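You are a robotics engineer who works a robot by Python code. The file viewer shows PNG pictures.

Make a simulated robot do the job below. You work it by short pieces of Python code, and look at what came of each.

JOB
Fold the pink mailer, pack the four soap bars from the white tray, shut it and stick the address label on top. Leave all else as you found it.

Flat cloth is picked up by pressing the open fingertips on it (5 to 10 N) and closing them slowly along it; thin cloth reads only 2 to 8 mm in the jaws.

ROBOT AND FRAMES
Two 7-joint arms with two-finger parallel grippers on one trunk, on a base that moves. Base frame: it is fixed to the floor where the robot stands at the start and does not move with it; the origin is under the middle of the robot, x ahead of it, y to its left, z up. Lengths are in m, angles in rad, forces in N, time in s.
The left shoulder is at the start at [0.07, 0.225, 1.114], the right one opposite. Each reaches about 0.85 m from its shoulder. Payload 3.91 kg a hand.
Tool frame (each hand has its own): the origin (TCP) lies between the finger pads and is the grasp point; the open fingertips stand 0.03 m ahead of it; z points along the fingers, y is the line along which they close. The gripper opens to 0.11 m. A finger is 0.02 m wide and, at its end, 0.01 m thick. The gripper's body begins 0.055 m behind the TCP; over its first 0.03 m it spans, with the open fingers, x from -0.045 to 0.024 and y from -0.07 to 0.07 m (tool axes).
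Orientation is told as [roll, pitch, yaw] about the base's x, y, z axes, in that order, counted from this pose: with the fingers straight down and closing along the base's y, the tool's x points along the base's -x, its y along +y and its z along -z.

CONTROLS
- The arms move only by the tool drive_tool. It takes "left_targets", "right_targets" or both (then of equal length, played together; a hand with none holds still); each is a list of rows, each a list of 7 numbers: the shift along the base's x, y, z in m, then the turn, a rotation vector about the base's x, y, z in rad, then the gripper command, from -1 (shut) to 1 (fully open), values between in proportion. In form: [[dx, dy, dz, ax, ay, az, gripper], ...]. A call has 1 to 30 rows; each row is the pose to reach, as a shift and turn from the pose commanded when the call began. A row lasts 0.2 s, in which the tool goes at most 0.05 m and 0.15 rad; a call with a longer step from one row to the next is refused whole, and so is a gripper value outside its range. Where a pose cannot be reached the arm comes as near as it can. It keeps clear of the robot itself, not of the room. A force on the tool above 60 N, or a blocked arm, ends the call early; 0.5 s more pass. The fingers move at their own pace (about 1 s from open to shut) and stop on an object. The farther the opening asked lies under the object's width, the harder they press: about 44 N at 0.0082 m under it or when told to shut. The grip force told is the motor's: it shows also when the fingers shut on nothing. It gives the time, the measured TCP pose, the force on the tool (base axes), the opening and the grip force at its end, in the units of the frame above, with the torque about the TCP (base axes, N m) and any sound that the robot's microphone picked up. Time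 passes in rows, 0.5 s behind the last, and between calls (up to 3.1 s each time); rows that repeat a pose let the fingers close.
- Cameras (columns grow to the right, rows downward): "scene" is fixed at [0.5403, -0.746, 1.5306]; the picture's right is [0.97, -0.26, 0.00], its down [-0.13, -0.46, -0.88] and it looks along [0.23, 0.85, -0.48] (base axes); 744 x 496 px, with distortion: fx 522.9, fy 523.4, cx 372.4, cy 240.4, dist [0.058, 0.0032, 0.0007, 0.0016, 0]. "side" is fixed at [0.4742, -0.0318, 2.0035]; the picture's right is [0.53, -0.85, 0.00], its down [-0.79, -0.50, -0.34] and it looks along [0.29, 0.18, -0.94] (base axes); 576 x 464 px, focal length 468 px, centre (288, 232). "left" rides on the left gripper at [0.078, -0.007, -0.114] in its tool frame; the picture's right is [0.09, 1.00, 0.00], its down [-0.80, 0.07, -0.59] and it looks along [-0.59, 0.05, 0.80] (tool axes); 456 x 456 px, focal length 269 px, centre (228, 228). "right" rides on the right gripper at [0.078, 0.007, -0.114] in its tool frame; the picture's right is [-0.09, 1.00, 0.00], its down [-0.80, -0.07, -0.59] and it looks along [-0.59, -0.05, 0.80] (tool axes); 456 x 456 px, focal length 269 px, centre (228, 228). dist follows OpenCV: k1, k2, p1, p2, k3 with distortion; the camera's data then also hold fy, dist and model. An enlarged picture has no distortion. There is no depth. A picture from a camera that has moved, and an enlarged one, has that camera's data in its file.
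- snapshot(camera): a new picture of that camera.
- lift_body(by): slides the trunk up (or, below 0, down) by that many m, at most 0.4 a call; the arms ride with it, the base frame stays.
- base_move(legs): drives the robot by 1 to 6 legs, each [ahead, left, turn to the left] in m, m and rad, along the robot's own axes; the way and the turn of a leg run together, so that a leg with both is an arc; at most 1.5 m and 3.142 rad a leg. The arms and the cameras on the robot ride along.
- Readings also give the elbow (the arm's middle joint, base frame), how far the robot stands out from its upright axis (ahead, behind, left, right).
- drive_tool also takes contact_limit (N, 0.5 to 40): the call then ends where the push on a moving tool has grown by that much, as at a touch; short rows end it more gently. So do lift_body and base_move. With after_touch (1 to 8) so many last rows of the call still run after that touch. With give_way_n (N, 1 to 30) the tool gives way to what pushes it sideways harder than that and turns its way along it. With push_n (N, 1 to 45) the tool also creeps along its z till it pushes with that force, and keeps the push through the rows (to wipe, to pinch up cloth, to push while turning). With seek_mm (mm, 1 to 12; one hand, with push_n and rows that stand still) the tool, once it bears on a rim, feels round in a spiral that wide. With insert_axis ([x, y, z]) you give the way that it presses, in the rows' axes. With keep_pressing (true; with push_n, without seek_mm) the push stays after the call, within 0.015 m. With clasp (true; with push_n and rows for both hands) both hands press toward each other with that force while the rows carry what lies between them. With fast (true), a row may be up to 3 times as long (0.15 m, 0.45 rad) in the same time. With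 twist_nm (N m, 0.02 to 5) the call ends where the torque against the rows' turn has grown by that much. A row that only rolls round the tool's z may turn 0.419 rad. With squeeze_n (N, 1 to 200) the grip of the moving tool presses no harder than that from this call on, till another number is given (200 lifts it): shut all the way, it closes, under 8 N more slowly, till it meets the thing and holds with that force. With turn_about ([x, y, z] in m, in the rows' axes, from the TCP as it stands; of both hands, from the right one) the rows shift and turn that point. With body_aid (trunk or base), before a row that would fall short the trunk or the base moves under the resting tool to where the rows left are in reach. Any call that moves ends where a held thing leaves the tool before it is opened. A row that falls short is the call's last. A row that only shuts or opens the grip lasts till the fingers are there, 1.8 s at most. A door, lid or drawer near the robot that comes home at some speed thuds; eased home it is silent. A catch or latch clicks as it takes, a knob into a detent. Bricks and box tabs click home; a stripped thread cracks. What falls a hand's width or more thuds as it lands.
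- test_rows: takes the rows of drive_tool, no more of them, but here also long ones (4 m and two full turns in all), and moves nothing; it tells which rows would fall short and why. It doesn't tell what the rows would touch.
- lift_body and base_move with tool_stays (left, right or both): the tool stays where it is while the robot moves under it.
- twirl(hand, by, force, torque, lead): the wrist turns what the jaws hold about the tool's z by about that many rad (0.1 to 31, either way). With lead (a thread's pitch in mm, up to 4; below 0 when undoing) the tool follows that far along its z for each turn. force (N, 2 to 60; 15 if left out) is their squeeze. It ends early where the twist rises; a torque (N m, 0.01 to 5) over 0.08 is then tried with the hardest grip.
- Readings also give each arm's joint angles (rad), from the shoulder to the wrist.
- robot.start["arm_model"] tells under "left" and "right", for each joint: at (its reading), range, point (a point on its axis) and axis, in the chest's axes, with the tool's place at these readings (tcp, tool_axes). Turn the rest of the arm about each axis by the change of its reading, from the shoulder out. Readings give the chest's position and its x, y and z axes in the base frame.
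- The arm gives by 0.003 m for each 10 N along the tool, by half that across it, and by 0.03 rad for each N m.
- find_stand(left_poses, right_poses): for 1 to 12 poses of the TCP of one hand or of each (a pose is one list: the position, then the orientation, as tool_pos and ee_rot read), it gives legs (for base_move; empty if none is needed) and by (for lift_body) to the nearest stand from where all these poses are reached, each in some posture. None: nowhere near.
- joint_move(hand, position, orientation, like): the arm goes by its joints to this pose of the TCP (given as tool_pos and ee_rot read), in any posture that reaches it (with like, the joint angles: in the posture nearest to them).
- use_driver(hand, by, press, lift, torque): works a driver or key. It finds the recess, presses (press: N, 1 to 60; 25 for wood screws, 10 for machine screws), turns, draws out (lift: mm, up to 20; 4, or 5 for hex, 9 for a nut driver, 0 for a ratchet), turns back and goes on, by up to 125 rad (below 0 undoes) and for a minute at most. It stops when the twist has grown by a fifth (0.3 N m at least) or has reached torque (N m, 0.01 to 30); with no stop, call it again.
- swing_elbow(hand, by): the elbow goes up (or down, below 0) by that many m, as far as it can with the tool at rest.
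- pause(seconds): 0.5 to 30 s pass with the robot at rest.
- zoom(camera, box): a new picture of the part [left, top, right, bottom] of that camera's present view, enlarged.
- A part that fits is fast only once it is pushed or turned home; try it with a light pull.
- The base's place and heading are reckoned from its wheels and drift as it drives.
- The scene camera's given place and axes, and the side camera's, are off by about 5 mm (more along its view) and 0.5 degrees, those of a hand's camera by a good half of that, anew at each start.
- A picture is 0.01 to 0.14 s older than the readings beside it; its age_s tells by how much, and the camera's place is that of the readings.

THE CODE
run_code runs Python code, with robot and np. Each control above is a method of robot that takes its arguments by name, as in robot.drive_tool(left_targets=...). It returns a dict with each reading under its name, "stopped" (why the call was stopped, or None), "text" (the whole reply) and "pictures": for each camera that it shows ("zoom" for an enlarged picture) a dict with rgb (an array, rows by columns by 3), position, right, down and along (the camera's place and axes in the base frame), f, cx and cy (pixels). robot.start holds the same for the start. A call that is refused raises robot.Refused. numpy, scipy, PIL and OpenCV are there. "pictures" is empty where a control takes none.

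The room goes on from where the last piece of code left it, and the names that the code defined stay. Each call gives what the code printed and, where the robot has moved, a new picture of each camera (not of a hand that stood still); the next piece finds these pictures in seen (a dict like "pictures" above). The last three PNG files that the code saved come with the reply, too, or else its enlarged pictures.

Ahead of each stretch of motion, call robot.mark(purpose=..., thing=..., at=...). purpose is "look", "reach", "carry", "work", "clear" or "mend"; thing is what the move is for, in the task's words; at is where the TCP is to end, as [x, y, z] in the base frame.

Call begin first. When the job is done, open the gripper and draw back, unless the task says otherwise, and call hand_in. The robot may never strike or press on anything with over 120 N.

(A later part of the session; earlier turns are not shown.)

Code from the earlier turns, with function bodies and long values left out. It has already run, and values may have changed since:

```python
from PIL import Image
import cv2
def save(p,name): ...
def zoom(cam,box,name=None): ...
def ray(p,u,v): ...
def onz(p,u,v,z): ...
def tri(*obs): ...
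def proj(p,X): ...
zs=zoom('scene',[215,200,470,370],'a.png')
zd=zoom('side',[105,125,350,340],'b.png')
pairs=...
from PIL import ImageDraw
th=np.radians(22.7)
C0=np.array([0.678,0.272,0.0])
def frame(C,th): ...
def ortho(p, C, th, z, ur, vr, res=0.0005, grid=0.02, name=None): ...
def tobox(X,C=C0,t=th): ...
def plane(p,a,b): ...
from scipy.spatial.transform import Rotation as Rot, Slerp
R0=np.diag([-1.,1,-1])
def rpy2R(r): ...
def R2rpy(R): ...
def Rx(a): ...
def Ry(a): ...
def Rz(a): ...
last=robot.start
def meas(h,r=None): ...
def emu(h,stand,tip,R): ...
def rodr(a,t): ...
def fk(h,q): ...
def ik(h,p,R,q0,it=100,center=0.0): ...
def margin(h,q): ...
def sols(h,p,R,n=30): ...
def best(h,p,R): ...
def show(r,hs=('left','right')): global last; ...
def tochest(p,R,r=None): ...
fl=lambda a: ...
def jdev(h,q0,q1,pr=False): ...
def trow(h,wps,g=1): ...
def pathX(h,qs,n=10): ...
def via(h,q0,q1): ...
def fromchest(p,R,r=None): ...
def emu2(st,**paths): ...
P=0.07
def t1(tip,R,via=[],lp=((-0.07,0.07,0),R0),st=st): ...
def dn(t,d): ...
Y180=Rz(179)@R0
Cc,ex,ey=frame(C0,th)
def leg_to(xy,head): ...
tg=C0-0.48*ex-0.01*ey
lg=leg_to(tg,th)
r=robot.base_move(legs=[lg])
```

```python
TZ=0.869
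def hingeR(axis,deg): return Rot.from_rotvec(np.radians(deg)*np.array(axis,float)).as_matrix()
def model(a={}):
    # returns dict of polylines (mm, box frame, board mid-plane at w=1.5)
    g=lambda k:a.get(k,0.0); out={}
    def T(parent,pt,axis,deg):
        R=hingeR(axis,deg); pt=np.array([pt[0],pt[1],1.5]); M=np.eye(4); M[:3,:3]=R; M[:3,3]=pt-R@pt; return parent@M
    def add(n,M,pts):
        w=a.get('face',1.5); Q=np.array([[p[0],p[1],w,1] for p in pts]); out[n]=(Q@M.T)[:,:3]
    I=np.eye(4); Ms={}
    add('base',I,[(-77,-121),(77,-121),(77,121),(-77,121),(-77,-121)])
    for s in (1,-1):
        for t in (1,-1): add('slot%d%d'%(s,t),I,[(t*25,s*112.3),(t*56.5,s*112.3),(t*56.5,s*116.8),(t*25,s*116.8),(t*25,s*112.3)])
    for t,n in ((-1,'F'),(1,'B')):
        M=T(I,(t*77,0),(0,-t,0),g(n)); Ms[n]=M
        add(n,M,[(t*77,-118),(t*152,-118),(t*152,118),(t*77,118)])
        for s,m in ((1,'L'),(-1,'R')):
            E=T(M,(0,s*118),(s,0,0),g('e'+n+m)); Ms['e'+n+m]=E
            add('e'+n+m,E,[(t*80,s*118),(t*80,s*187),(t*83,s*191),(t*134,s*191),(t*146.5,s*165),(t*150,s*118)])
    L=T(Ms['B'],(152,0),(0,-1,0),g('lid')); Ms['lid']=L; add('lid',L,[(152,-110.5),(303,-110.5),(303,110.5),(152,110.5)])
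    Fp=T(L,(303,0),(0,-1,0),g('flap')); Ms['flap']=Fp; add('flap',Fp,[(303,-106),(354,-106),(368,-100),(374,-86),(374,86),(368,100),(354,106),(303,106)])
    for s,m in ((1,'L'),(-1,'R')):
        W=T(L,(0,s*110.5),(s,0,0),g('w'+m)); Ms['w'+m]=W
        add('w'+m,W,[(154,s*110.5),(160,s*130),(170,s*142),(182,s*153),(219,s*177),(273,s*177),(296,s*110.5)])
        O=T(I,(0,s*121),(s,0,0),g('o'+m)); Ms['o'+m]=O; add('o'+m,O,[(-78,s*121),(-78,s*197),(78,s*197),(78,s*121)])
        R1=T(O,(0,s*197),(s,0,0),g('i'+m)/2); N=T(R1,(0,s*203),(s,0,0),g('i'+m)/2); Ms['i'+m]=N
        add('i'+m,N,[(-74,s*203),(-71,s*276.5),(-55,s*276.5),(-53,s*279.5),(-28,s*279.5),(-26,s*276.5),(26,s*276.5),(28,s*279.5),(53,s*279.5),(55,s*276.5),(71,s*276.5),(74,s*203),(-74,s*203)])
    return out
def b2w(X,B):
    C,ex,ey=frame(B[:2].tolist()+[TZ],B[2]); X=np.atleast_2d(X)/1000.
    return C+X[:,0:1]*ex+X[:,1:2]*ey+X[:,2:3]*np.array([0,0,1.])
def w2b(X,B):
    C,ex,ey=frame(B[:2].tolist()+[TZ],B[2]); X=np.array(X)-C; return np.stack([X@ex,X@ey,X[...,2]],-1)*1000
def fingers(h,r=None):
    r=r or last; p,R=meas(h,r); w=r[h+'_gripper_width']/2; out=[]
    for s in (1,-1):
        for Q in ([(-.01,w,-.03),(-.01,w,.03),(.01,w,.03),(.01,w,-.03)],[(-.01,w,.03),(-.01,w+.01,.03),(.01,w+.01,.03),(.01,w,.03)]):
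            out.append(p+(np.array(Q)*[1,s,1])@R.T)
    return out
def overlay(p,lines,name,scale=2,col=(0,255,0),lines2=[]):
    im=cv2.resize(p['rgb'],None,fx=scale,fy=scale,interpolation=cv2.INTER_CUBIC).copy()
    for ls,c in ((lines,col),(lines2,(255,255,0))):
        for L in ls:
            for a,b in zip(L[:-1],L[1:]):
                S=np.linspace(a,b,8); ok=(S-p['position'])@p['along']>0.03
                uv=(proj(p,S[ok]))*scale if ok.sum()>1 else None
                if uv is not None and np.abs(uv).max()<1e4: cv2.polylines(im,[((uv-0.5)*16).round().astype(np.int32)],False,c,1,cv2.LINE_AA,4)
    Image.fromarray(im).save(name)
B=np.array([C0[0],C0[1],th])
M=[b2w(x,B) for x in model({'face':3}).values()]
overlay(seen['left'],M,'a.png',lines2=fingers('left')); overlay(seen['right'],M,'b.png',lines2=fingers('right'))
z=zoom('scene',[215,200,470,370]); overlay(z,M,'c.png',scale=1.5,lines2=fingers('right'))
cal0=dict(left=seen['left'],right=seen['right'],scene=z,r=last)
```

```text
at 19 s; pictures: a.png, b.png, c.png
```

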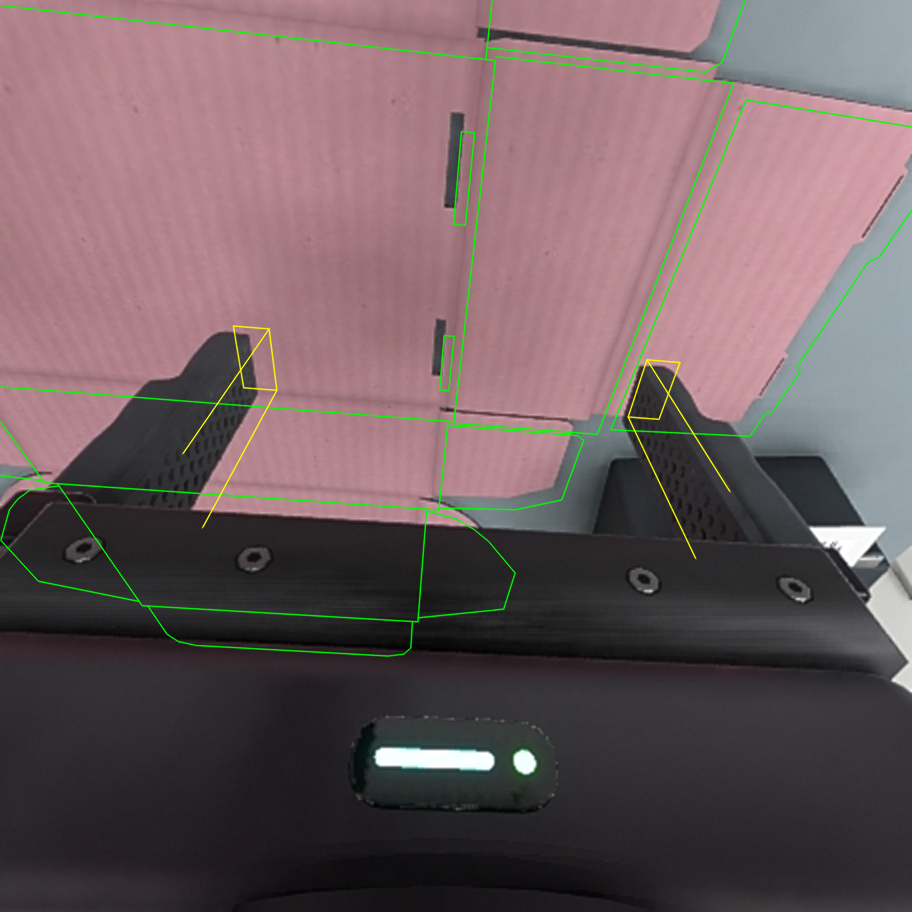

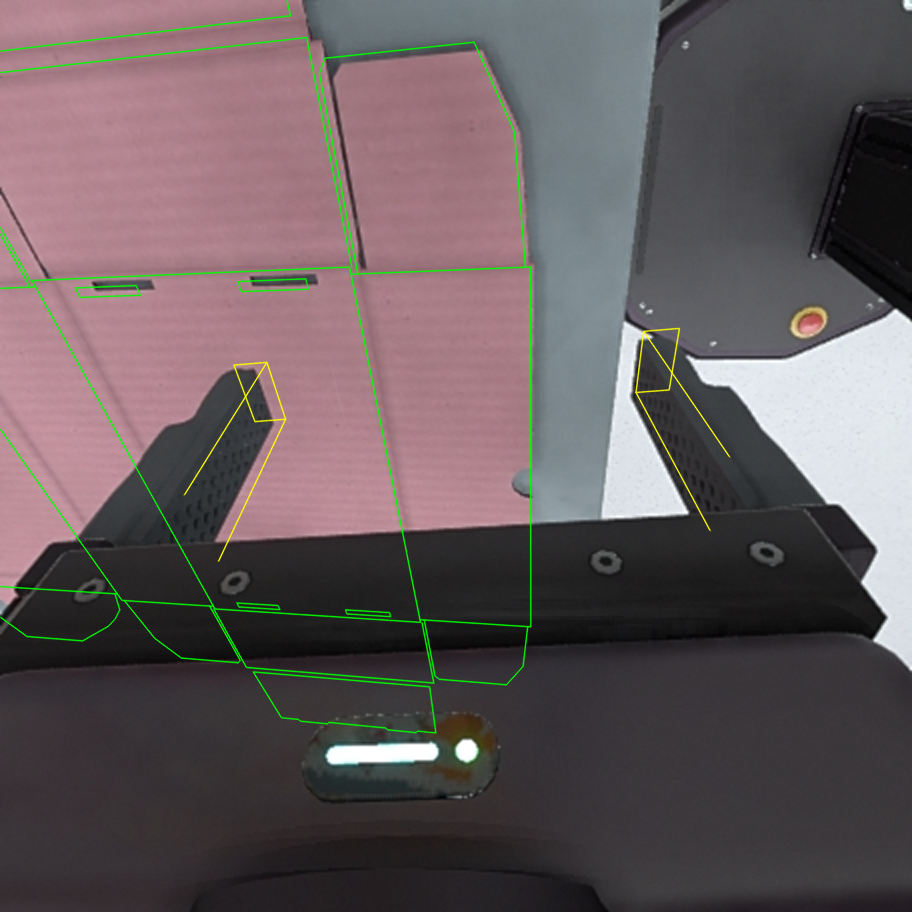

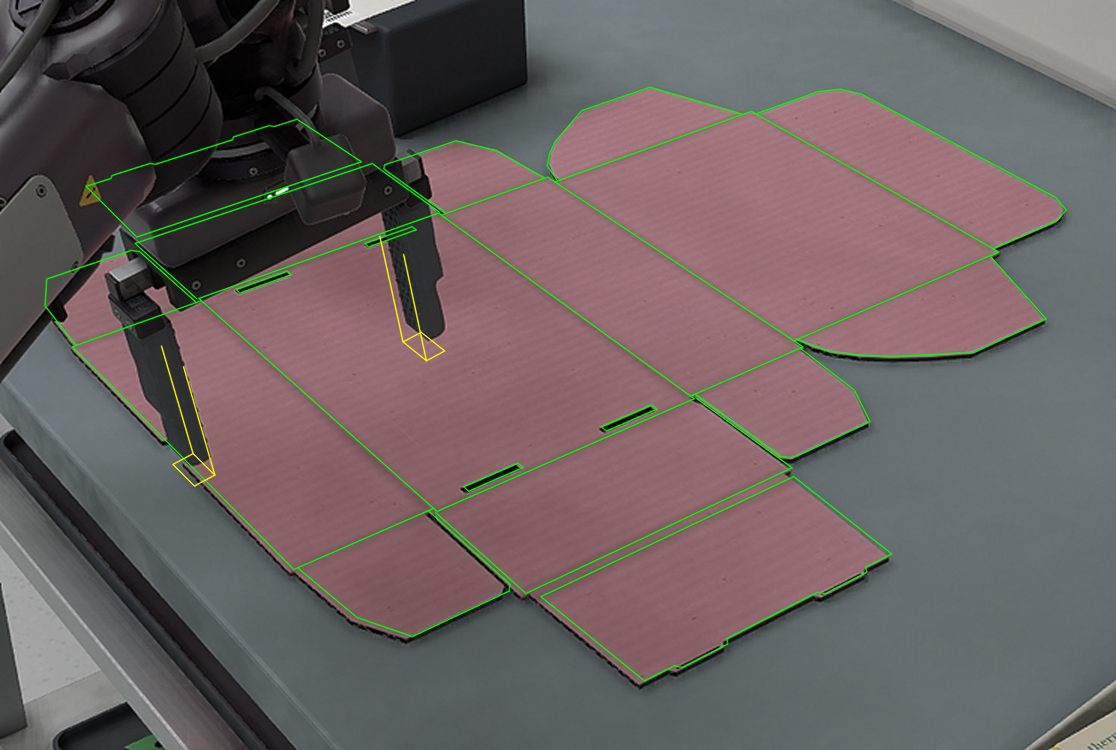

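```python
cmd={h:meas(h) for h in ('left','right')}; grip={'left':1.0,'right':1.0}
def gw(mm): return float(np.clip(mm/110.*2-1,-1,1))
def pose(B,tip,Rb):
    # tip: midpoint between the fingertips in box frame (mm); Rb: tool axes in box frame
    R=Rz(np.degrees(B[2]))@Rb; return b2w(np.array(tip,float),B)[0]-0.03*R[:,2],R
def interp(h,wps,start=None):
    # wps: (p,R,g,step[m per row]) ; returns list of (p,R,g)
    p0,Ra=start[:2] if start else cmd[h]; g0=start[2] if start else grip[h]; out=[]
    for w in wps:
        p,R=w[0],w[1]; g=w[2] if len(w)>2 and w[2] is not None else g0; st=w[3] if len(w)>3 else 0.035
        rv=Rot.from_matrix(R@Ra.T).as_rotvec()
        n=max(1,int(np.ceil(max(np.linalg.norm(p-p0)/st,np.linalg.norm(rv)/0.14)-1e-6)))
        for i in range(1,n+1):
            s=i/n; out.append((p0+(p-p0)*s,Rot.from_rotvec(rv*s).as_matrix()@Ra,g0+(g-g0)*s))
        p0,Ra,g0=p,R,g
    return out
def torows(h,seq):
    p0,Ra=cmd[h]; return [fl(list(p-p0)+list(Rot.from_matrix(R@Ra.T).as_rotvec())+[g]) for p,R,g in seq]
def seqs(left,right):
    S={h:interp(h,w) for h,w in (('left',left),('right',right)) if w}
    n=max(len(s) for s in S.values())
    for h in S: S[h]+= [S[h][-1]]*(n-len(S[h]))
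    return S,n
def test(left=None,right=None):
    S,n=seqs(left,right); idx=list(range(n)) if n<=30 else sorted(set(np.linspace(0,n-1,30).round().astype(int)))
    return robot.test_rows(**{h+'_targets':torows(h,[s[i] for i in idx]) for h,s in S.items()})['text']
def go(left=None,right=None,check=True,quiet=False,**kw):
    global last
    if check:
        t=test(left,right)
        if 'every row is in reach' not in t: raise RuntimeError(t)
    S,n=seqs(left,right)
    for a in range(0,n,30):
        r=robot.drive_tool(**{h+'_targets':torows(h,s[a:a+30]) for h,s in S.items()},**kw); last=r
        for h,s in S.items():
            e=s[a:a+30][-1]; grip[h]=e[2]
            cmd[h]=meas(h) if (r['stopped'] or 'push_n' in kw or 'give_way_n' in kw) else (e[0],e[1])
        if r['stopped']: break
    if not quiet: rep(r)
    return r
def rep(r,hs=('left','right')):
    print('t=%.1f'%r['clock'],'stopped:',r['stopped'])
    Q=Rz(-np.degrees(B[2]))
    for h in hs:
        if h+'_tool_pos' not in r: continue
        p,R=meas(h,r); print(' ',h,'tip',w2b(p+0.03*R[:,2],B).round(1),'rpy',np.degrees(R2rpy(Q@R)).round(1),'F',(Q@r[h+'_ft_force']).round(1),'T',(Q@r[h+'_ft_torque']).round(2),'w',r[h+'_gripper_width'],'g',r[h+'_grasp_force'],'q',np.round(r[h+'_joint angles'],2))
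    for l in r['text'].split('\n'):
        if not any(l.startswith(k) for k in ('clock','left_','right_','trunk tr','robot x','stands','chest')): print('  >',l)
def mark(purpose,thing,p): robot.mark(purpose=purpose,thing=thing,at=fl(p))
pH=pose(B,(0,70,12),R0); mark('reach','pink mailer',pose(B,(0,70,0),R0)[0])
go(left=[(*pH,1.0,0.02)])
r=go(left=[(*pose(B,(0,70,-16),R0),1.0,0.001)],contact_limit=3)
print(r['text'])
```

```text
t=20.8 stopped: None
  left tip [-1.  66.8 12. ] rpy [ 0.2 -0.2  0.1] F [-0.   0.2  0. ] T [ 0.01  0.02 -0.03] w 0.1099 g 0.0 q [ 0.15 -0.1  -0.23  1.54 -0.42 -1.72  0.66]
  right tip [-133.4 -111.    80.4] rpy [-8.  -0.3 90.3] F [ 0.3 -0.   0.2] T [-0.03  0.02 -0.01] w 0.1098 g 0.0 q [-0.27  0.23 -0.49  2.23 -0.   -1.76 -1.03]
  > left joints allow a turn about the tool's z of: [0.175, -3.665]
t=25.5 stopped: stopped in row 21 (left hand): the force on the tool changed by as much as was asked; the commanded pose now lies on the row's line, as far along as the tool got
  left tip [-2.3 68.6 -5.1] rpy [ 0.1 -0.3  0.1] F [0.2 0.4 1.9] T [ 0.02 -0.01  0.03] w 0.1099 g 0.0 q [ 0.15 -0.08 -0.25  1.5  -0.41 -1.66  0.66]
  right tip [-133.6 -111.    80.3] rpy [-8.  -0.3 90.3] F [0.  0.3 0. ] T [-0.03 -0.01  0.01] w 0.1098 g 0.1 q [-0.27  0.23 -0.49  2.23 -0.   -1.76 -1.03]
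  > left joints allow a turn about the tool's z of: [0.524, -3.84]
  > stopped in row 21 (left hand): the force on the tool changed by as much as was asked; the commanded pose now lies on the row's line, as far along as the tool got
clock: 25.5
left_tool_pos: [0.6492, 0.3343, 0.8939]
left_ee_rot: [0.001, -0.006, 0.398]
left_ft_force: [0.0, 0.4, 1.9]
left_ft_torque: [0.02, 0.0, 0.03]
left_gripper_width: 0.1099
left_grasp_force: 0.0
left_joint angles: [0.152, -0.077, -0.248, 1.496, -0.414, -1.663, 0.665]
left_elbow: [0.2919, 0.315, 1.073]
right_tool_pos: [0.5938, 0.1163, 0.979]
right_ee_rot: [-0.14, -0.005, 1.973]
right_ft_force: [-0.1, 0.3, 0.0]
right_ft_torque: [-0.02, -0.02, 0.01]
right_gripper_width: 0.1098
right_grasp_force: 0.1
right_joint angles: [-0.267, 0.229, -0.489, 2.231, -0.002, -1.765, -1.035]
right_elbow: [0.3636, -0.1782, 1.0724]
left joints allow a turn about the tool's z of: [0.524, -3.84]
trunk travel left (down, up): [-0.859, 0.081]
robot x, y, heading: [0.2472, 0.0762, 0.4]
stands out: [0.524, 0.265, 0.284, 0.352]
chest position: [0.2486, 0.079, 1.3634]
chest axes: [[0.921, 0.3896, -0.0024], [-0.3896, 0.921, 0.0003], [0.0023, 0.0006, 1.0]]
stopped in row 21 (left hand): the force on the tool changed by as much as was asked; the commanded pose now lies on the row's line, as far along as the tool got
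at 26 s; pictures: scene, left, side
```

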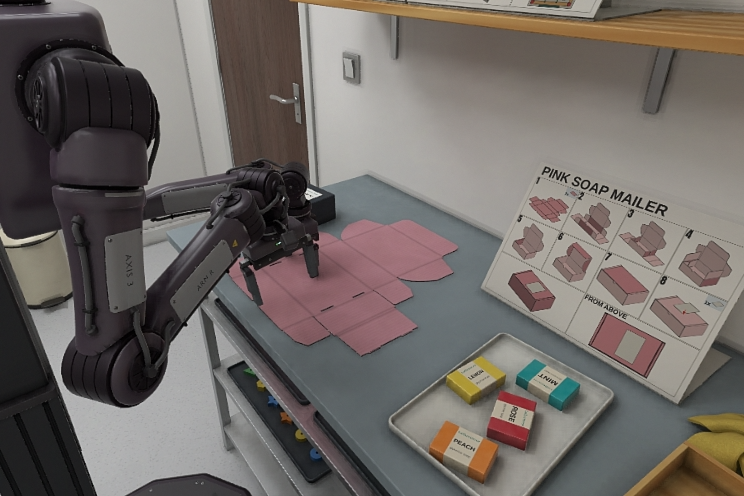

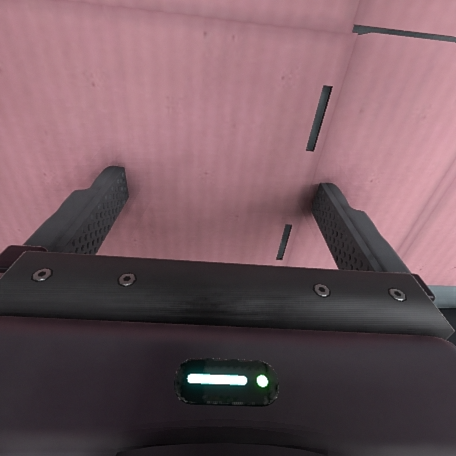

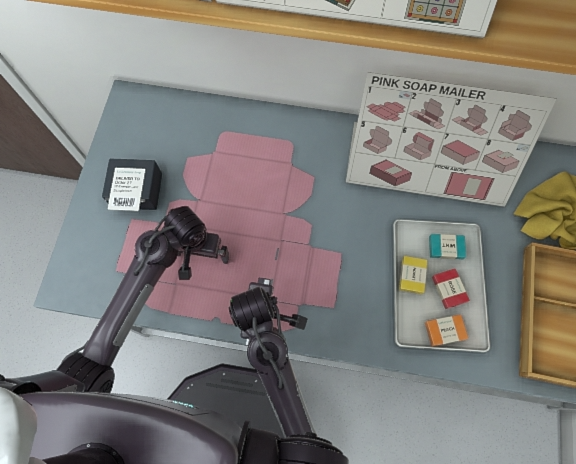

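```python
TZ=0.861
cal1=dict(left=robot.snapshot(camera='left')['pictures']['left'],right=robot.snapshot(camera='right')['pictures']['right'],r=last)
def big(p,box,s,name,step=10):
    im=Image.fromarray(p['rgb']).crop(box).resize(((box[2]-box[0])*s,(box[3]-box[1])*s),Image.BICUBIC); d=ImageDraw.Draw(im)
    for x in range(-(-box[0]//step)*step,box[2],step): d.line([((x-box[0])*s,0),((x-box[0])*s,6)],fill='yellow'); d.text(((x-box[0])*s+2,6),str(x),fill='yellow')
    for y in range(-(-box[1]//step)*step,box[3],step): d.line([(0,(y-box[1])*s),(6,(y-box[1])*s)],fill='yellow'); d.text((8,(y-box[1])*s-4),str(y),fill='yellow')
    if name: im.save(name)
    return im
zL=zoom('left',[90,110,350,260],'a.png'); zR=zoom('right',[90,110,350,260],'b.png'); zS=zoom('scene',[230,235,340,315],'c.png')
for z in (zL,zR,zS): print(z['f'],z['cx'],z['cy'],z['rgb'].shape)
def blob(p,uv,rad=25,dark=0.72):
    g=p['rgb'][...,0].astype(float); x,y=int(uv[0]),int(uv[1]); x0,y0=max(x-rad,0),max(y-rad,0); sub=g[y0:y+rad,x0:x+rad]
    m=(sub<dark*np.median(sub)).astype(np.uint8); n,lb,stt,ce=cv2.connectedComponentsWithStats(m)
    k=1+np.argmin([np.hypot(c[0]+x0-uv[0],c[1]+y0-uv[1])+(100 if s[4]<8 else 0) for c,s in zip(ce[1:],stt[1:])])
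    ys,xs=np.nonzero(lb==k); X=np.c_[xs+x0+0.5,ys+y0+0.5]; c=X.mean(0); U,S_,V=np.linalg.svd(X-c,full_matrices=False); t=(X-c)@V[0]
    return c+V[0]*(t.min()-0.3),c+V[0]*(t.max()+0.3)
for nm,p,l in [('L0',cal0['left'],[(227,80),(220,173)]),('L1',cal1['left'],[(320,118),(284,242)]),('R1',cal1['right'],[(142,140),(61,142)])]:
    for uv in l: print(nm,blob(p,uv,40))
```

```text
471.9 242.0 303.4 (456, 456, 3)
471.9 242.0 303.4 (456, 456, 3)
3274.9 917.9 33.9 (500, 744, 3)
L0 (array([229.0291,  56.1605]), array([225.1189, 104.015 ]))
L0 (array([220.5016, 159.2784]), array([218.2317, 187.9381]))
L1 (array([328.5426,  85.0576]), array([309.5139, 151.6729]))
L1 (array([289.258 , 224.1198]), array([279.0369, 260.2466]))
R1 (array([158.7731, 140.3674]), array([125.191 , 140.7908]))
R1 (array([ 46.2723, 143.4301]), array([ 76.7545, 142.2847]))
at 26 s; pictures: a.png, b.png, c.png
```

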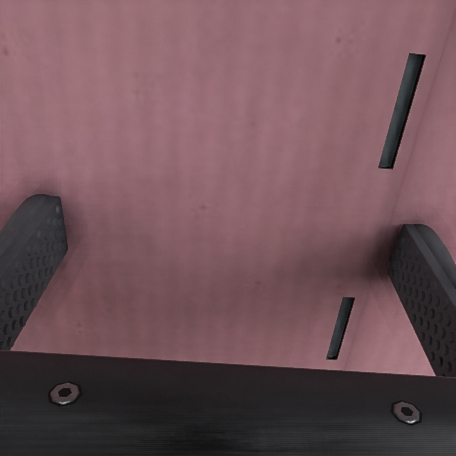

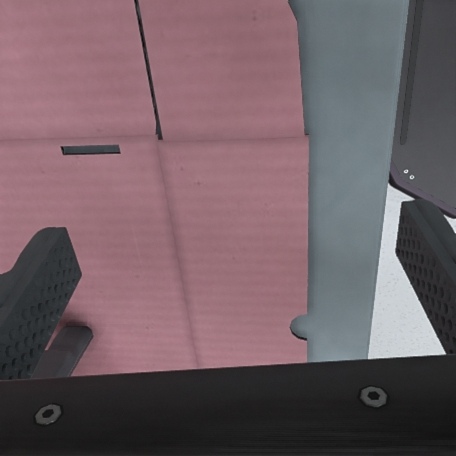

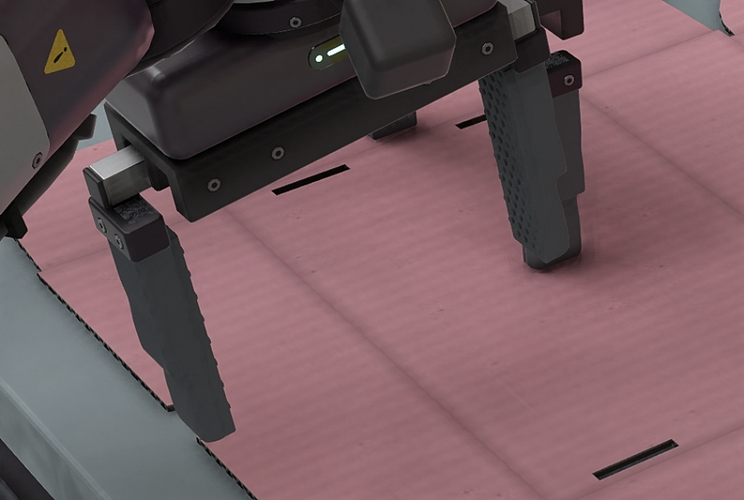

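```python
from scipy.optimize import least_squares
CAL={k:np.zeros(6) for k in ('left','right','scene','side')}
def cc(p,cam,c=None):
    c=CAL[cam] if c is None else c
    A=np.c_[p['right'],p['down'],p['along']]; A2=A@Rot.from_rotvec(c[3:]).as_matrix(); q=dict(p)
    q['position']=np.array(p['position'])+A@c[:3]; q['right'],q['down'],q['along']=A2.T; return q
def backp(p,uv,z):
    d=p['along']+((uv[:,0]-p['cx'])/p['f'])[:,None]*p['right']+((uv[:,1]-p['cy'])/p['f'])[:,None]*p['down']
    return p['position']+d*((z-p['position'][2])/d[:,2])[:,None]
def edgepts(p,excl=None,step=3):
    im=cv2.resize(p['rgb'],None,fx=3,fy=3,interpolation=cv2.INTER_CUBIC).astype(float); s=im[...,0]-im[...,1]
    ref=np.median(s[s>20]); m=(s>0.5*ref).astype(np.uint8)
    cs,_=cv2.findContours(m,cv2.RETR_LIST,cv2.CHAIN_APPROX_NONE); X=np.vstack([c[::step*3,0] for c in cs if len(c)>60]).astype(float); X=(X+0.5)/3
    H,W=p['rgb'].shape[:2]; ok=(X[:,0]>2)&(X[:,1]>2)&(X[:,0]<W-2)&(X[:,1]<H-2)
    if excl is not None: ok&=~excl(X)
    return X[ok]
def segs(md):
    return np.array([(a[:2],b[:2]) for k,L in md.items() if k!='base' for a,b in zip(L[:-1],L[1:])])
def sdist(X,S):
    a=S[:,0][None];d=(S[:,1]-S[:,0])[None]; t=np.clip(((X[:,None]-a)*d).sum(-1)/(d*d).sum(-1),0,1); return np.linalg.norm(X[:,None]-a-t[...,None]*d,axis=-1).min(1)
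exL=lambda X:(X[:,1]>238)|((X[:,0]<135)&(X[:,1]>160))|((X[:,0]>305)&(X[:,1]>178))
exR=lambda X:(X[:,1]>255)|((X[:,0]<145)&(X[:,1]>178))|((X[:,0]>310)&(X[:,1]>165))
views=[('scene',zs,edgepts(zs,step=6)),('side',zd,edgepts(zd,step=6)),('left',cal0['left'],edgepts(cal0['left'],exL)),('left',cal1['left'],edgepts(cal1['left'],exL)),('right',cal1['right'],edgepts(cal1['right'],exR))]
def fpt(h,s,x,r,ins=0.0):
    p,R=meas(h,r); return p+R@np.array([x,s*(r[h+'_gripper_width']/2+ins),0.03])
SG=segs(model()); cams=['left','right','scene','side']
fobs=[('left',zL,'left',-1,0.009,(60,198)),('left',zL,'left',-1,-0.009,(68,251)),('left',zL,'left',1,0.009,(403,226)),('left',zL,'left',1,-0.009,(388,272)),
      ('right',zR,'right',-1,0.009,(66,228)),('right',zR,'right',-1,-0.009,(82,276)),('right',zR,'right',1,0.009,(401,203)),('right',zR,'right',1,-0.009,(396,253)),
      ('scene',zS,'right',1,0.009,(235,432)),('scene',zS,'right',-1,0.009,(542,267)),('scene',zS,'right',-1,-0.009,(514,238))]
def res(x):
    Bx=np.array([x[0],x[1],x[2]]); s=x[3]; ins=x[4]; C={k:x[5+6*i:11+6*i] for i,k in enumerate(cams)}; out=[]
    for cam,p,X in views:
        Q=w2b(backp(cc(p,cam,C[cam]),X,TZ+0.003),Bx)[:,:2]/s; d=sdist(Q,SG); out.append(np.sqrt(2*np.log1p(d**2))*0.5)
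    for cam,p,h,sg,xx,uv in fobs: out.append((proj(cc(p,cam,C[cam]),fpt(h,sg,xx,cal1['r'],ins))[0]-uv)/2.5)
    for k in cams: out.append(C[k]/(np.array([.003]*3+[.005]*3) if k in('left','right') else np.array([.008]*3+[.011]*3)))
    out.append([(s-1)/0.01,ins/0.002]); return np.concatenate(out)
x0=np.r_[B,1,0.001,np.zeros(24)]
# coarse start from point features
pts=[('left',cal0['left'],(227.1,80.1),(-41,114.5)),('left',cal0['left'],(219.4,173.6),(41,114.5)),('left',cal1['left'],(319,118.4),(-42,114.5)),('left',cal1['left'],(284.1,242.2),(40,114.5)),('right',cal1['right'],(142,140.6),(-41,-114.5)),('right',cal1['right'],(61.5,142.8),(41,-114.5))]
for k,uv in (('Rin_front',(-71,-276.5)),('Rin_back',(71,-276.5)),('Lin_front',(-71,276.5)),('Lin_back',(71,276.5)),('wingR',(273,-177)),('wingL',(273,177))):
    pts+= [('scene',zs,pairs[k][0],uv),('side',zd,pairs[k][1],uv)]
def res0(x):
    C={k:x[5+6*i:11+6*i] for i,k in enumerate(cams)}; out=[(w2b(backp(cc(p,cam,C[cam]),np.array([uv],float),TZ+0.003),x[:3])[0,:2]/x[3]-m)/1.0 for cam,p,uv,m in pts]
    return np.concatenate(out+[resp(x)])
def resp(x):
    global views; v=views; views=[]; r=res(x); views=v; return r
o=least_squares(res0,x0,x_scale=0.01); o=least_squares(res,o.x,x_scale=0.01,max_nfev=25); x=o.x
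B=x[:3].copy(); print(B,np.degrees(B[2]),'scale',x[3],'inset',x[4])
for i,k in enumerate(cams): CAL[k]=x[5+6*i:11+6*i].copy(); print(k,CAL[k][:3]*1000,np.degrees(CAL[k][3:]))
print(resp(x)[:22].round(1))
M=[b2w(v*[x[3],x[3],1],B) for v in model({'face':3}).values()]
overlay(cc(cal0['left'],'left'),M,'a.png',lines2=fingers('left',cal0['r'])); overlay(cc(cal1['right'],'right'),M,'b.png',lines2=fingers('right')); overlay(cc(zS,'scene'),M,'c.png',scale=1.5,lines2=fingers('right')+fingers('left'))
```

```text
[0.6735 0.2694 0.3937] 22.554596603516977 scale 0.9980805291961019 inset 0.001347030816326061
left [4.0634 1.842  0.7915] [ 0.7021 -0.0335 -0.0747]
right [ 3.2386 -0.0633 -2.0482] [-0.1224  0.2969 -0.4371]
scene [3.5752 7.4087 4.0167] [-0.0524 -0.3049  0.0726]
side [-2.1265 10.2256  0.098 ] [ 0.1086  0.0769 -0.0399]
[ 1.  -0.6  0.6 -2.1  0.4 -0.6  0.6 -0.7  0.6  0.2  0.1 -1.3 -0.3  0.5 -0.8 -0.7  0.2 -0.1  1.7 -1.2  0.9  0.8]
at 26 s; pictures: a.png, b.png, c.png
```

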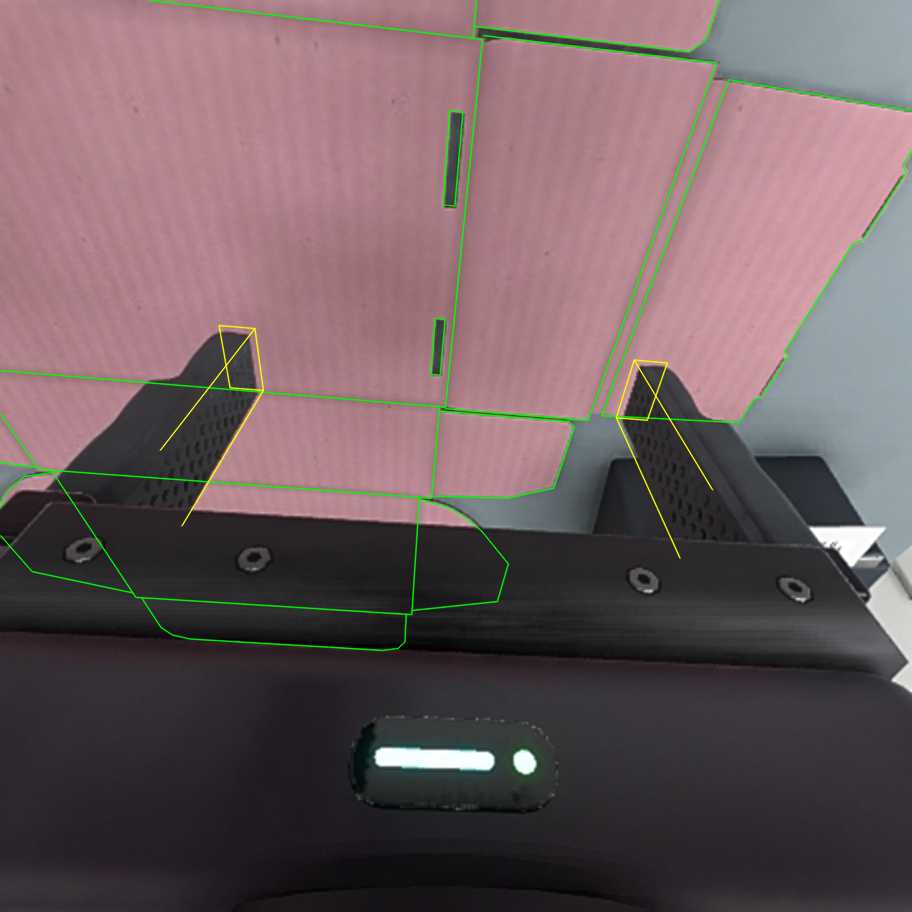

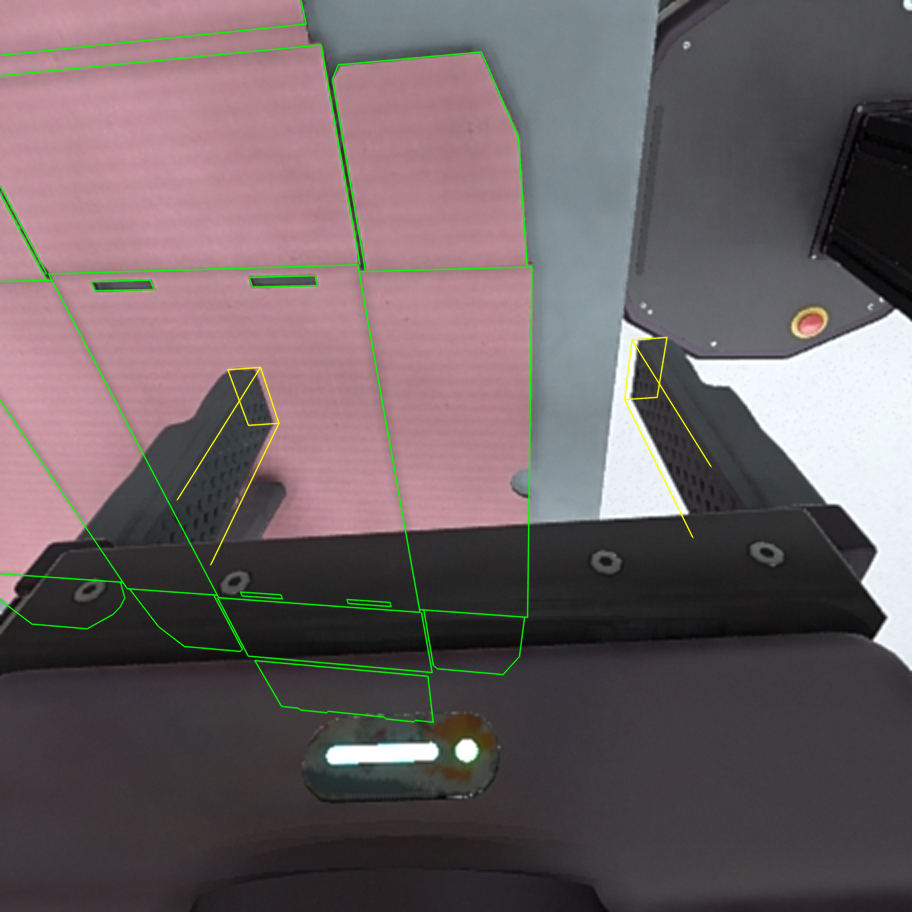

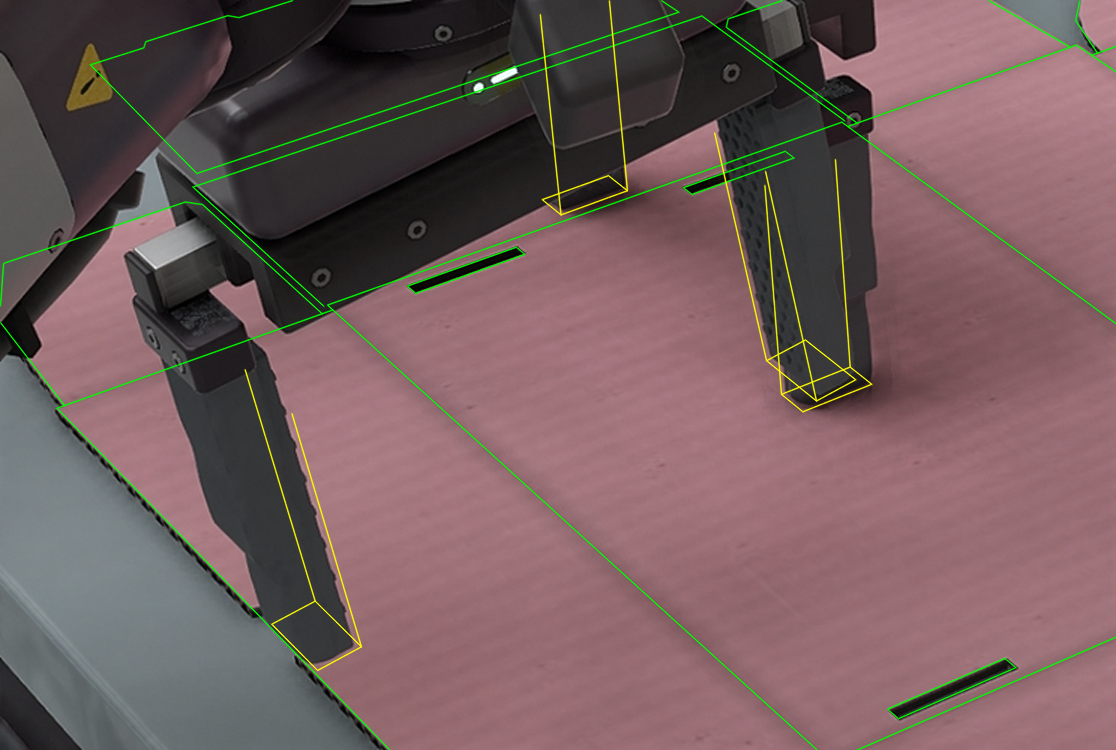

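```python
B0=B.copy()
def track(Bg,pics,ang={},keys=None,excl={}):
    md=model(ang); md={k:v for k,v in md.items() if k!='base' and np.abs(v[:,2]-1.5).max()<0.5 and (keys is None or k in keys)}; S=segs(md)
    Ws=[backp(cc(p,cam),edgepts(p,excl.get(cam),step=3),TZ+0.003) for cam,p in pics]; W=np.vstack(Ws); x=np.array(Bg,float)
    for sc in (6,3,1):
        d=sdist(w2b(W,x)[:,:2]/0.998,S); Wk=W[d<3*sc]
        x=least_squares(lambda x:np.sqrt(2*np.log1p((sdist(w2b(Wk,x)[:,:2]/0.998,S)/sc)**2)+1e-9),x,x_scale=[.001,.001,.005]).x
    print('B rel start',w2b([x[0],x[1],TZ],B0)[:2].round(1),'turn',round(np.degrees(x[2]-B0[2]),2),'n',len(Wk)); return x
p,R=cmd['left']; ex=np.array([np.cos(B[2]),np.sin(B[2]),0]); ey=np.array([-ex[1],ex[0],0])
mark('work','pink mailer',p-0.07*ex)
w=[(p,R,1.0)]*4+[(p-d*ex,R,1.0) for d in (0.003,0.009,0.018,0.029,0.04,0.051,0.061,0.068,0.071,0.070,0.069,0.069,0.069)]
r=go(left=w,push_n=22,keep_pressing=True)
za=zoom('side',[105,135,350,350]); zb=zoom('scene',[200,210,470,385])
Bg=B.copy(); Bg[:2]-=0.069*ex[:2]
B=track(Bg,[('side',za),('scene',zb)])
def ov(p,cam,name,ang={},scale=1.5,hs=('left','right')):
    overlay(cc(p,cam),[b2w(v,B) for v in model(dict({'face':3},**ang)).values()],name,scale=scale,lines2=sum([fingers(h) for h in hs],[]))
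ov(za,'side','a.png'); ov(zb,'scene','b.png'); rep(r)
```

```text
t=28.3 stopped: stopped in row 12 (left hand): the force on the tool passed its limit at 73 N (the readings are from after the stop); the commanded pose is now the measured one
  left tip [-40.8  70.2   1.9] rpy [-0.1 -1.1  0.1] F [ 0.6  0.2 -0.5] T [-0.01  0.02  0.  ] w 0.1099 g 0.0 q [ 0.   -0.04 -0.29  1.67 -0.41 -1.67  0.69]
  right tip [-127.4 -110.6   88.4] rpy [-7.9 -0.3 90.5] F [0.2 0.2 0.6] T [-0.01  0.01 -0.01] w 0.1098 g 0.0 q [-0.26  0.22 -0.49  2.23 -0.   -1.77 -1.04]
  > left joints allow a turn about the tool's z of: [0.524, -3.665]
  > stops so far: 1, the hardest at 73 N
  > stopped in row 12 (left hand): the force on the tool passed its limit at 73 N (the readings are from after the stop); the commanded pose is now the measured one
B rel start [-38.   -0.6] turn 0.51 n 1164
t=28.3 stopped: stopped in row 12 (left hand): the force on the tool passed its limit at 73 N (the readings are from after the stop); the commanded pose is now the measured one
  left tip [-2.1 70.8  1.9] rpy [-0.1 -1.1 -0.4] F [ 0.6  0.2 -0.5] T [-0.01  0.02  0.  ] w 0.1099 g 0.0 q [ 0.   -0.04 -0.29  1.67 -0.41 -1.67  0.69]
  right tip [ -90.3 -109.2   88.4] rpy [-7.9 -0.3 90. ] F [0.2 0.2 0.6] T [-0.01  0.01 -0.01] w 0.1098 g 0.0 q [-0.26  0.22 -0.49  2.23 -0.   -1.77 -1.04]
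  > left joints allow a turn about the tool's z of: [0.524, -3.665]
  > stops so far: 1, the hardest at 73 N
  > stopped in row 12 (left hand): the force on the tool passed its limit at 73 N (the readings are from after the stop); the commanded pose is now the measured one
at 28 s; hardest force stop 73 N; pictures: scene, left, side, a.png, b.png
```

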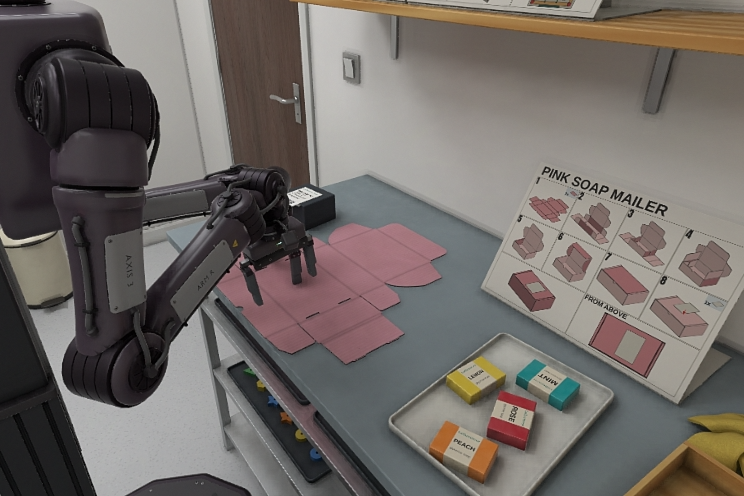

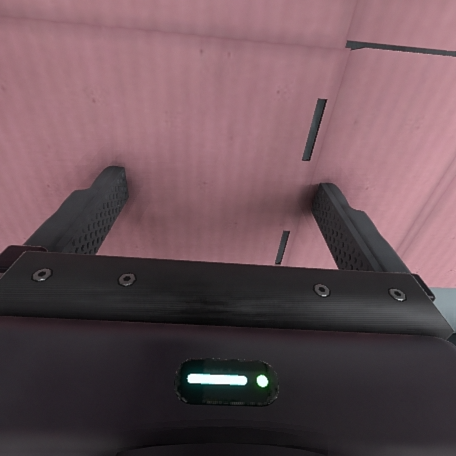

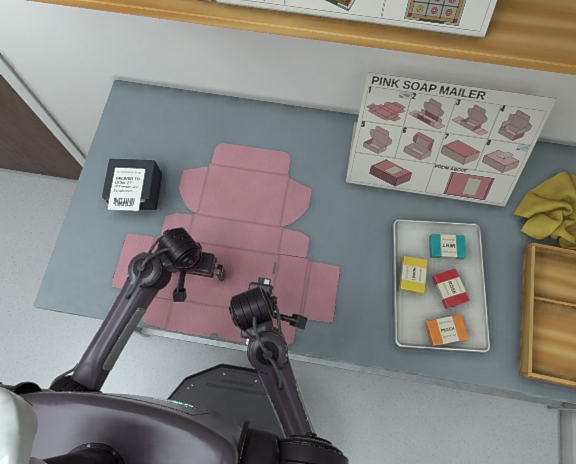

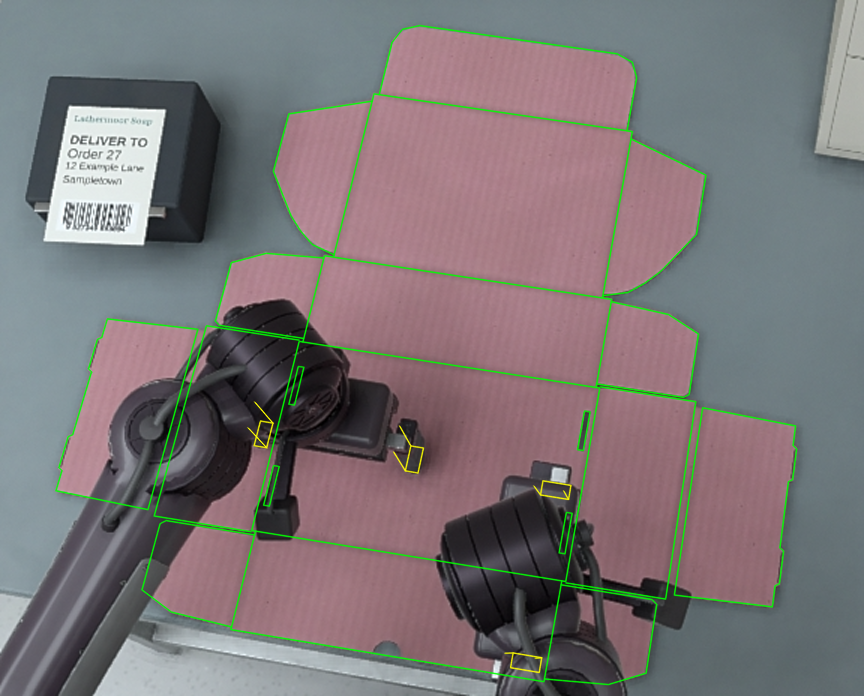

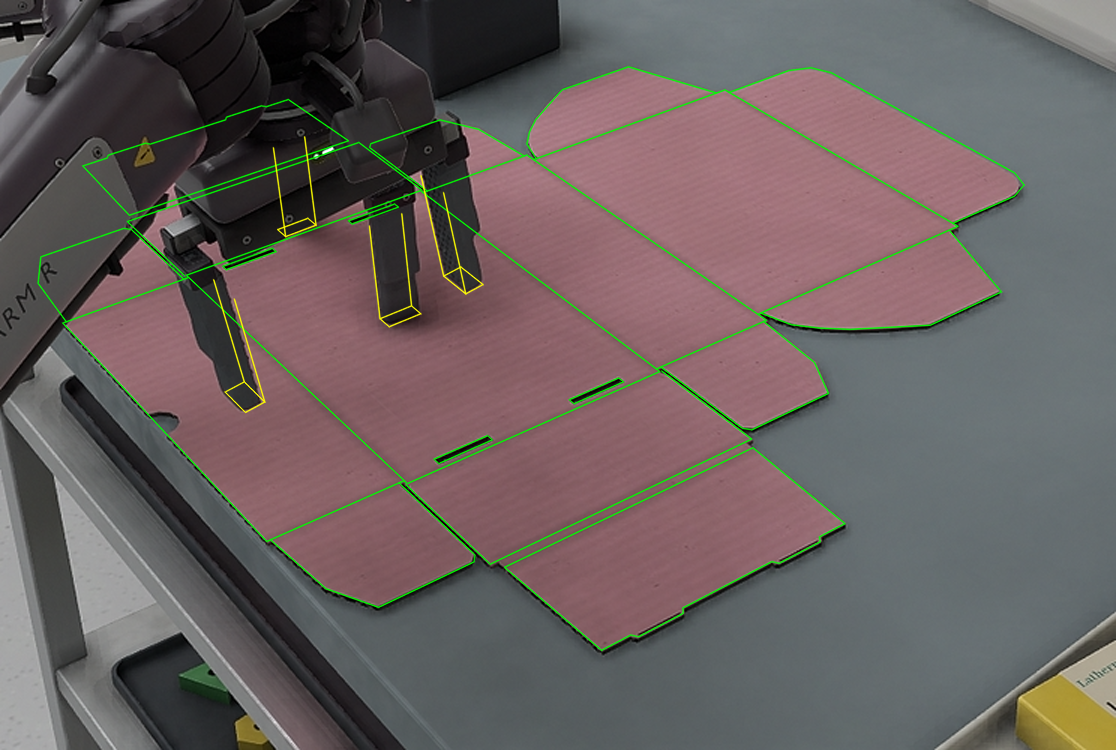

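```python
z1=zoom('scene',[215,290,335,380],'a.png')
z2=zoom('right',[130,0,456,280],'b.png')
def orthoB(p,cam,Bx,w,ur,vr,res=0.0005,name=None,grid=0.02): return ortho(cc(p,cam),[Bx[0],Bx[1],0],Bx[2],TZ+w/1000,ur,vr,res=res,grid=grid,name=name)
orthoB(z2,'right',B,1.5,(-0.19,-0.05),(-0.2,0.02),res=0.00025,name='c.png',grid=0.01)
```

```text
at 28 s; pictures: a.png, b.png, c.png
```

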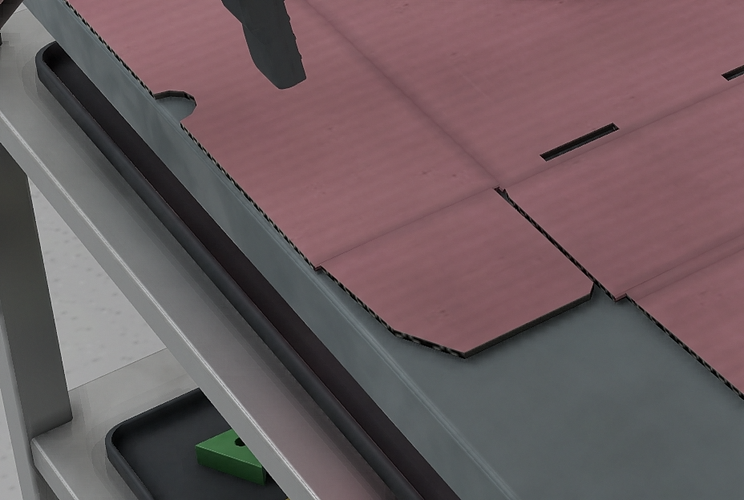

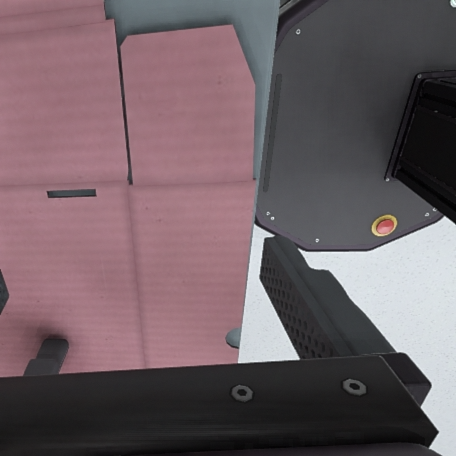

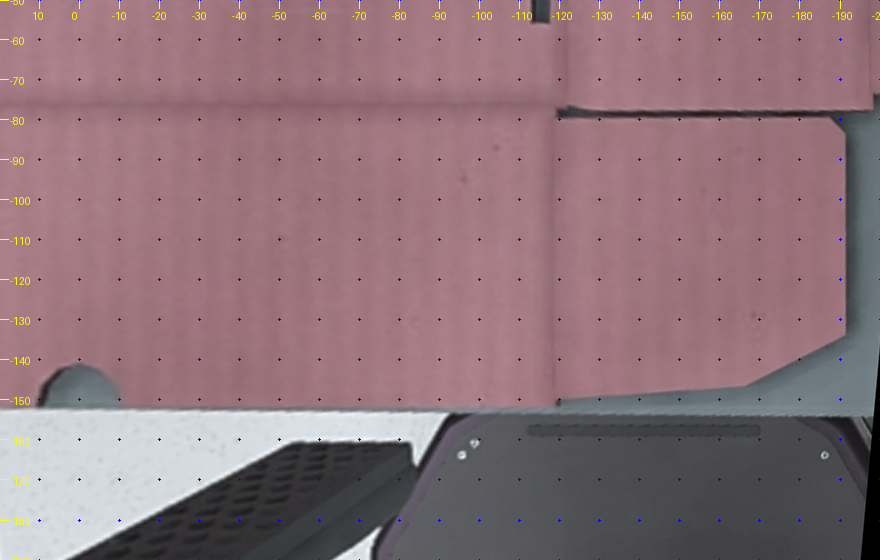

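```python
p,_=cmd['left']; R=Rz(np.degrees(B[2]))@R0; ex=np.array([np.cos(B[2]),np.sin(B[2]),0])
mark('work','pink mailer',p-0.028*ex)
w=[(p,R,1.0)]*4+[(p-d*ex,R,1.0) for d in np.arange(0.002,0.0301,0.002)]
r=go(left=w,push_n=7)
za=zoom('side',[105,135,350,350]); zb=zoom('scene',[200,210,470,385])
Bg=B.copy(); Bg[:2]-=0.027*ex[:2]
B=track(Bg,[('side',za),('scene',zb)]); ov(zb,'scene','b.png'); rep(r)
```

```text
t=32.6 stopped: None
  left tip [-33.4  70.2   2.7] rpy [ 0.1 -0.5  0.1] F [3.  0.4 5.8] T [ 0.07 -0.04 -0.03] w 0.1099 g 0.0 q [-0.08 -0.02 -0.31  1.75 -0.4  -1.68  0.71]
  right tip [ -91.1 -109.1   88.4] rpy [-8.  -0.3 90. ] F [ 0.3 -0.4 -0.5] T [-0.01  0.01  0.  ] w 0.1098 g 0.0 q [-0.27  0.23 -0.49  2.23 -0.   -1.76 -1.04]
  > left joints allow a turn about the tool's z of: [0.349, -3.491]
  > stops so far: 1, the hardest at 73 N
B rel start [-56.3  -1.2] turn 1.8 n 1162
t=32.6 stopped: None
  left tip [-13.5  71.    2.7] rpy [ 0.1 -0.5 -1.2] F [3.  0.3 5.8] T [ 0.07 -0.04 -0.03] w 0.1099 g 0.0 q [-0.08 -0.02 -0.31  1.75 -0.4  -1.68  0.71]
  right tip [ -75.3 -107.    88.4] rpy [-8.  -0.3 88.7] F [ 0.2 -0.4 -0.5] T [-0.    0.01  0.  ] w 0.1098 g 0.0 q [-0.27  0.23 -0.49  2.23 -0.   -1.76 -1.04]
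  > left joints allow a turn about the tool's z of: [0.349, -3.491]
  > stops so far: 1, the hardest at 73 N
at 33 s; pictures: scene, left, side, b.png
```

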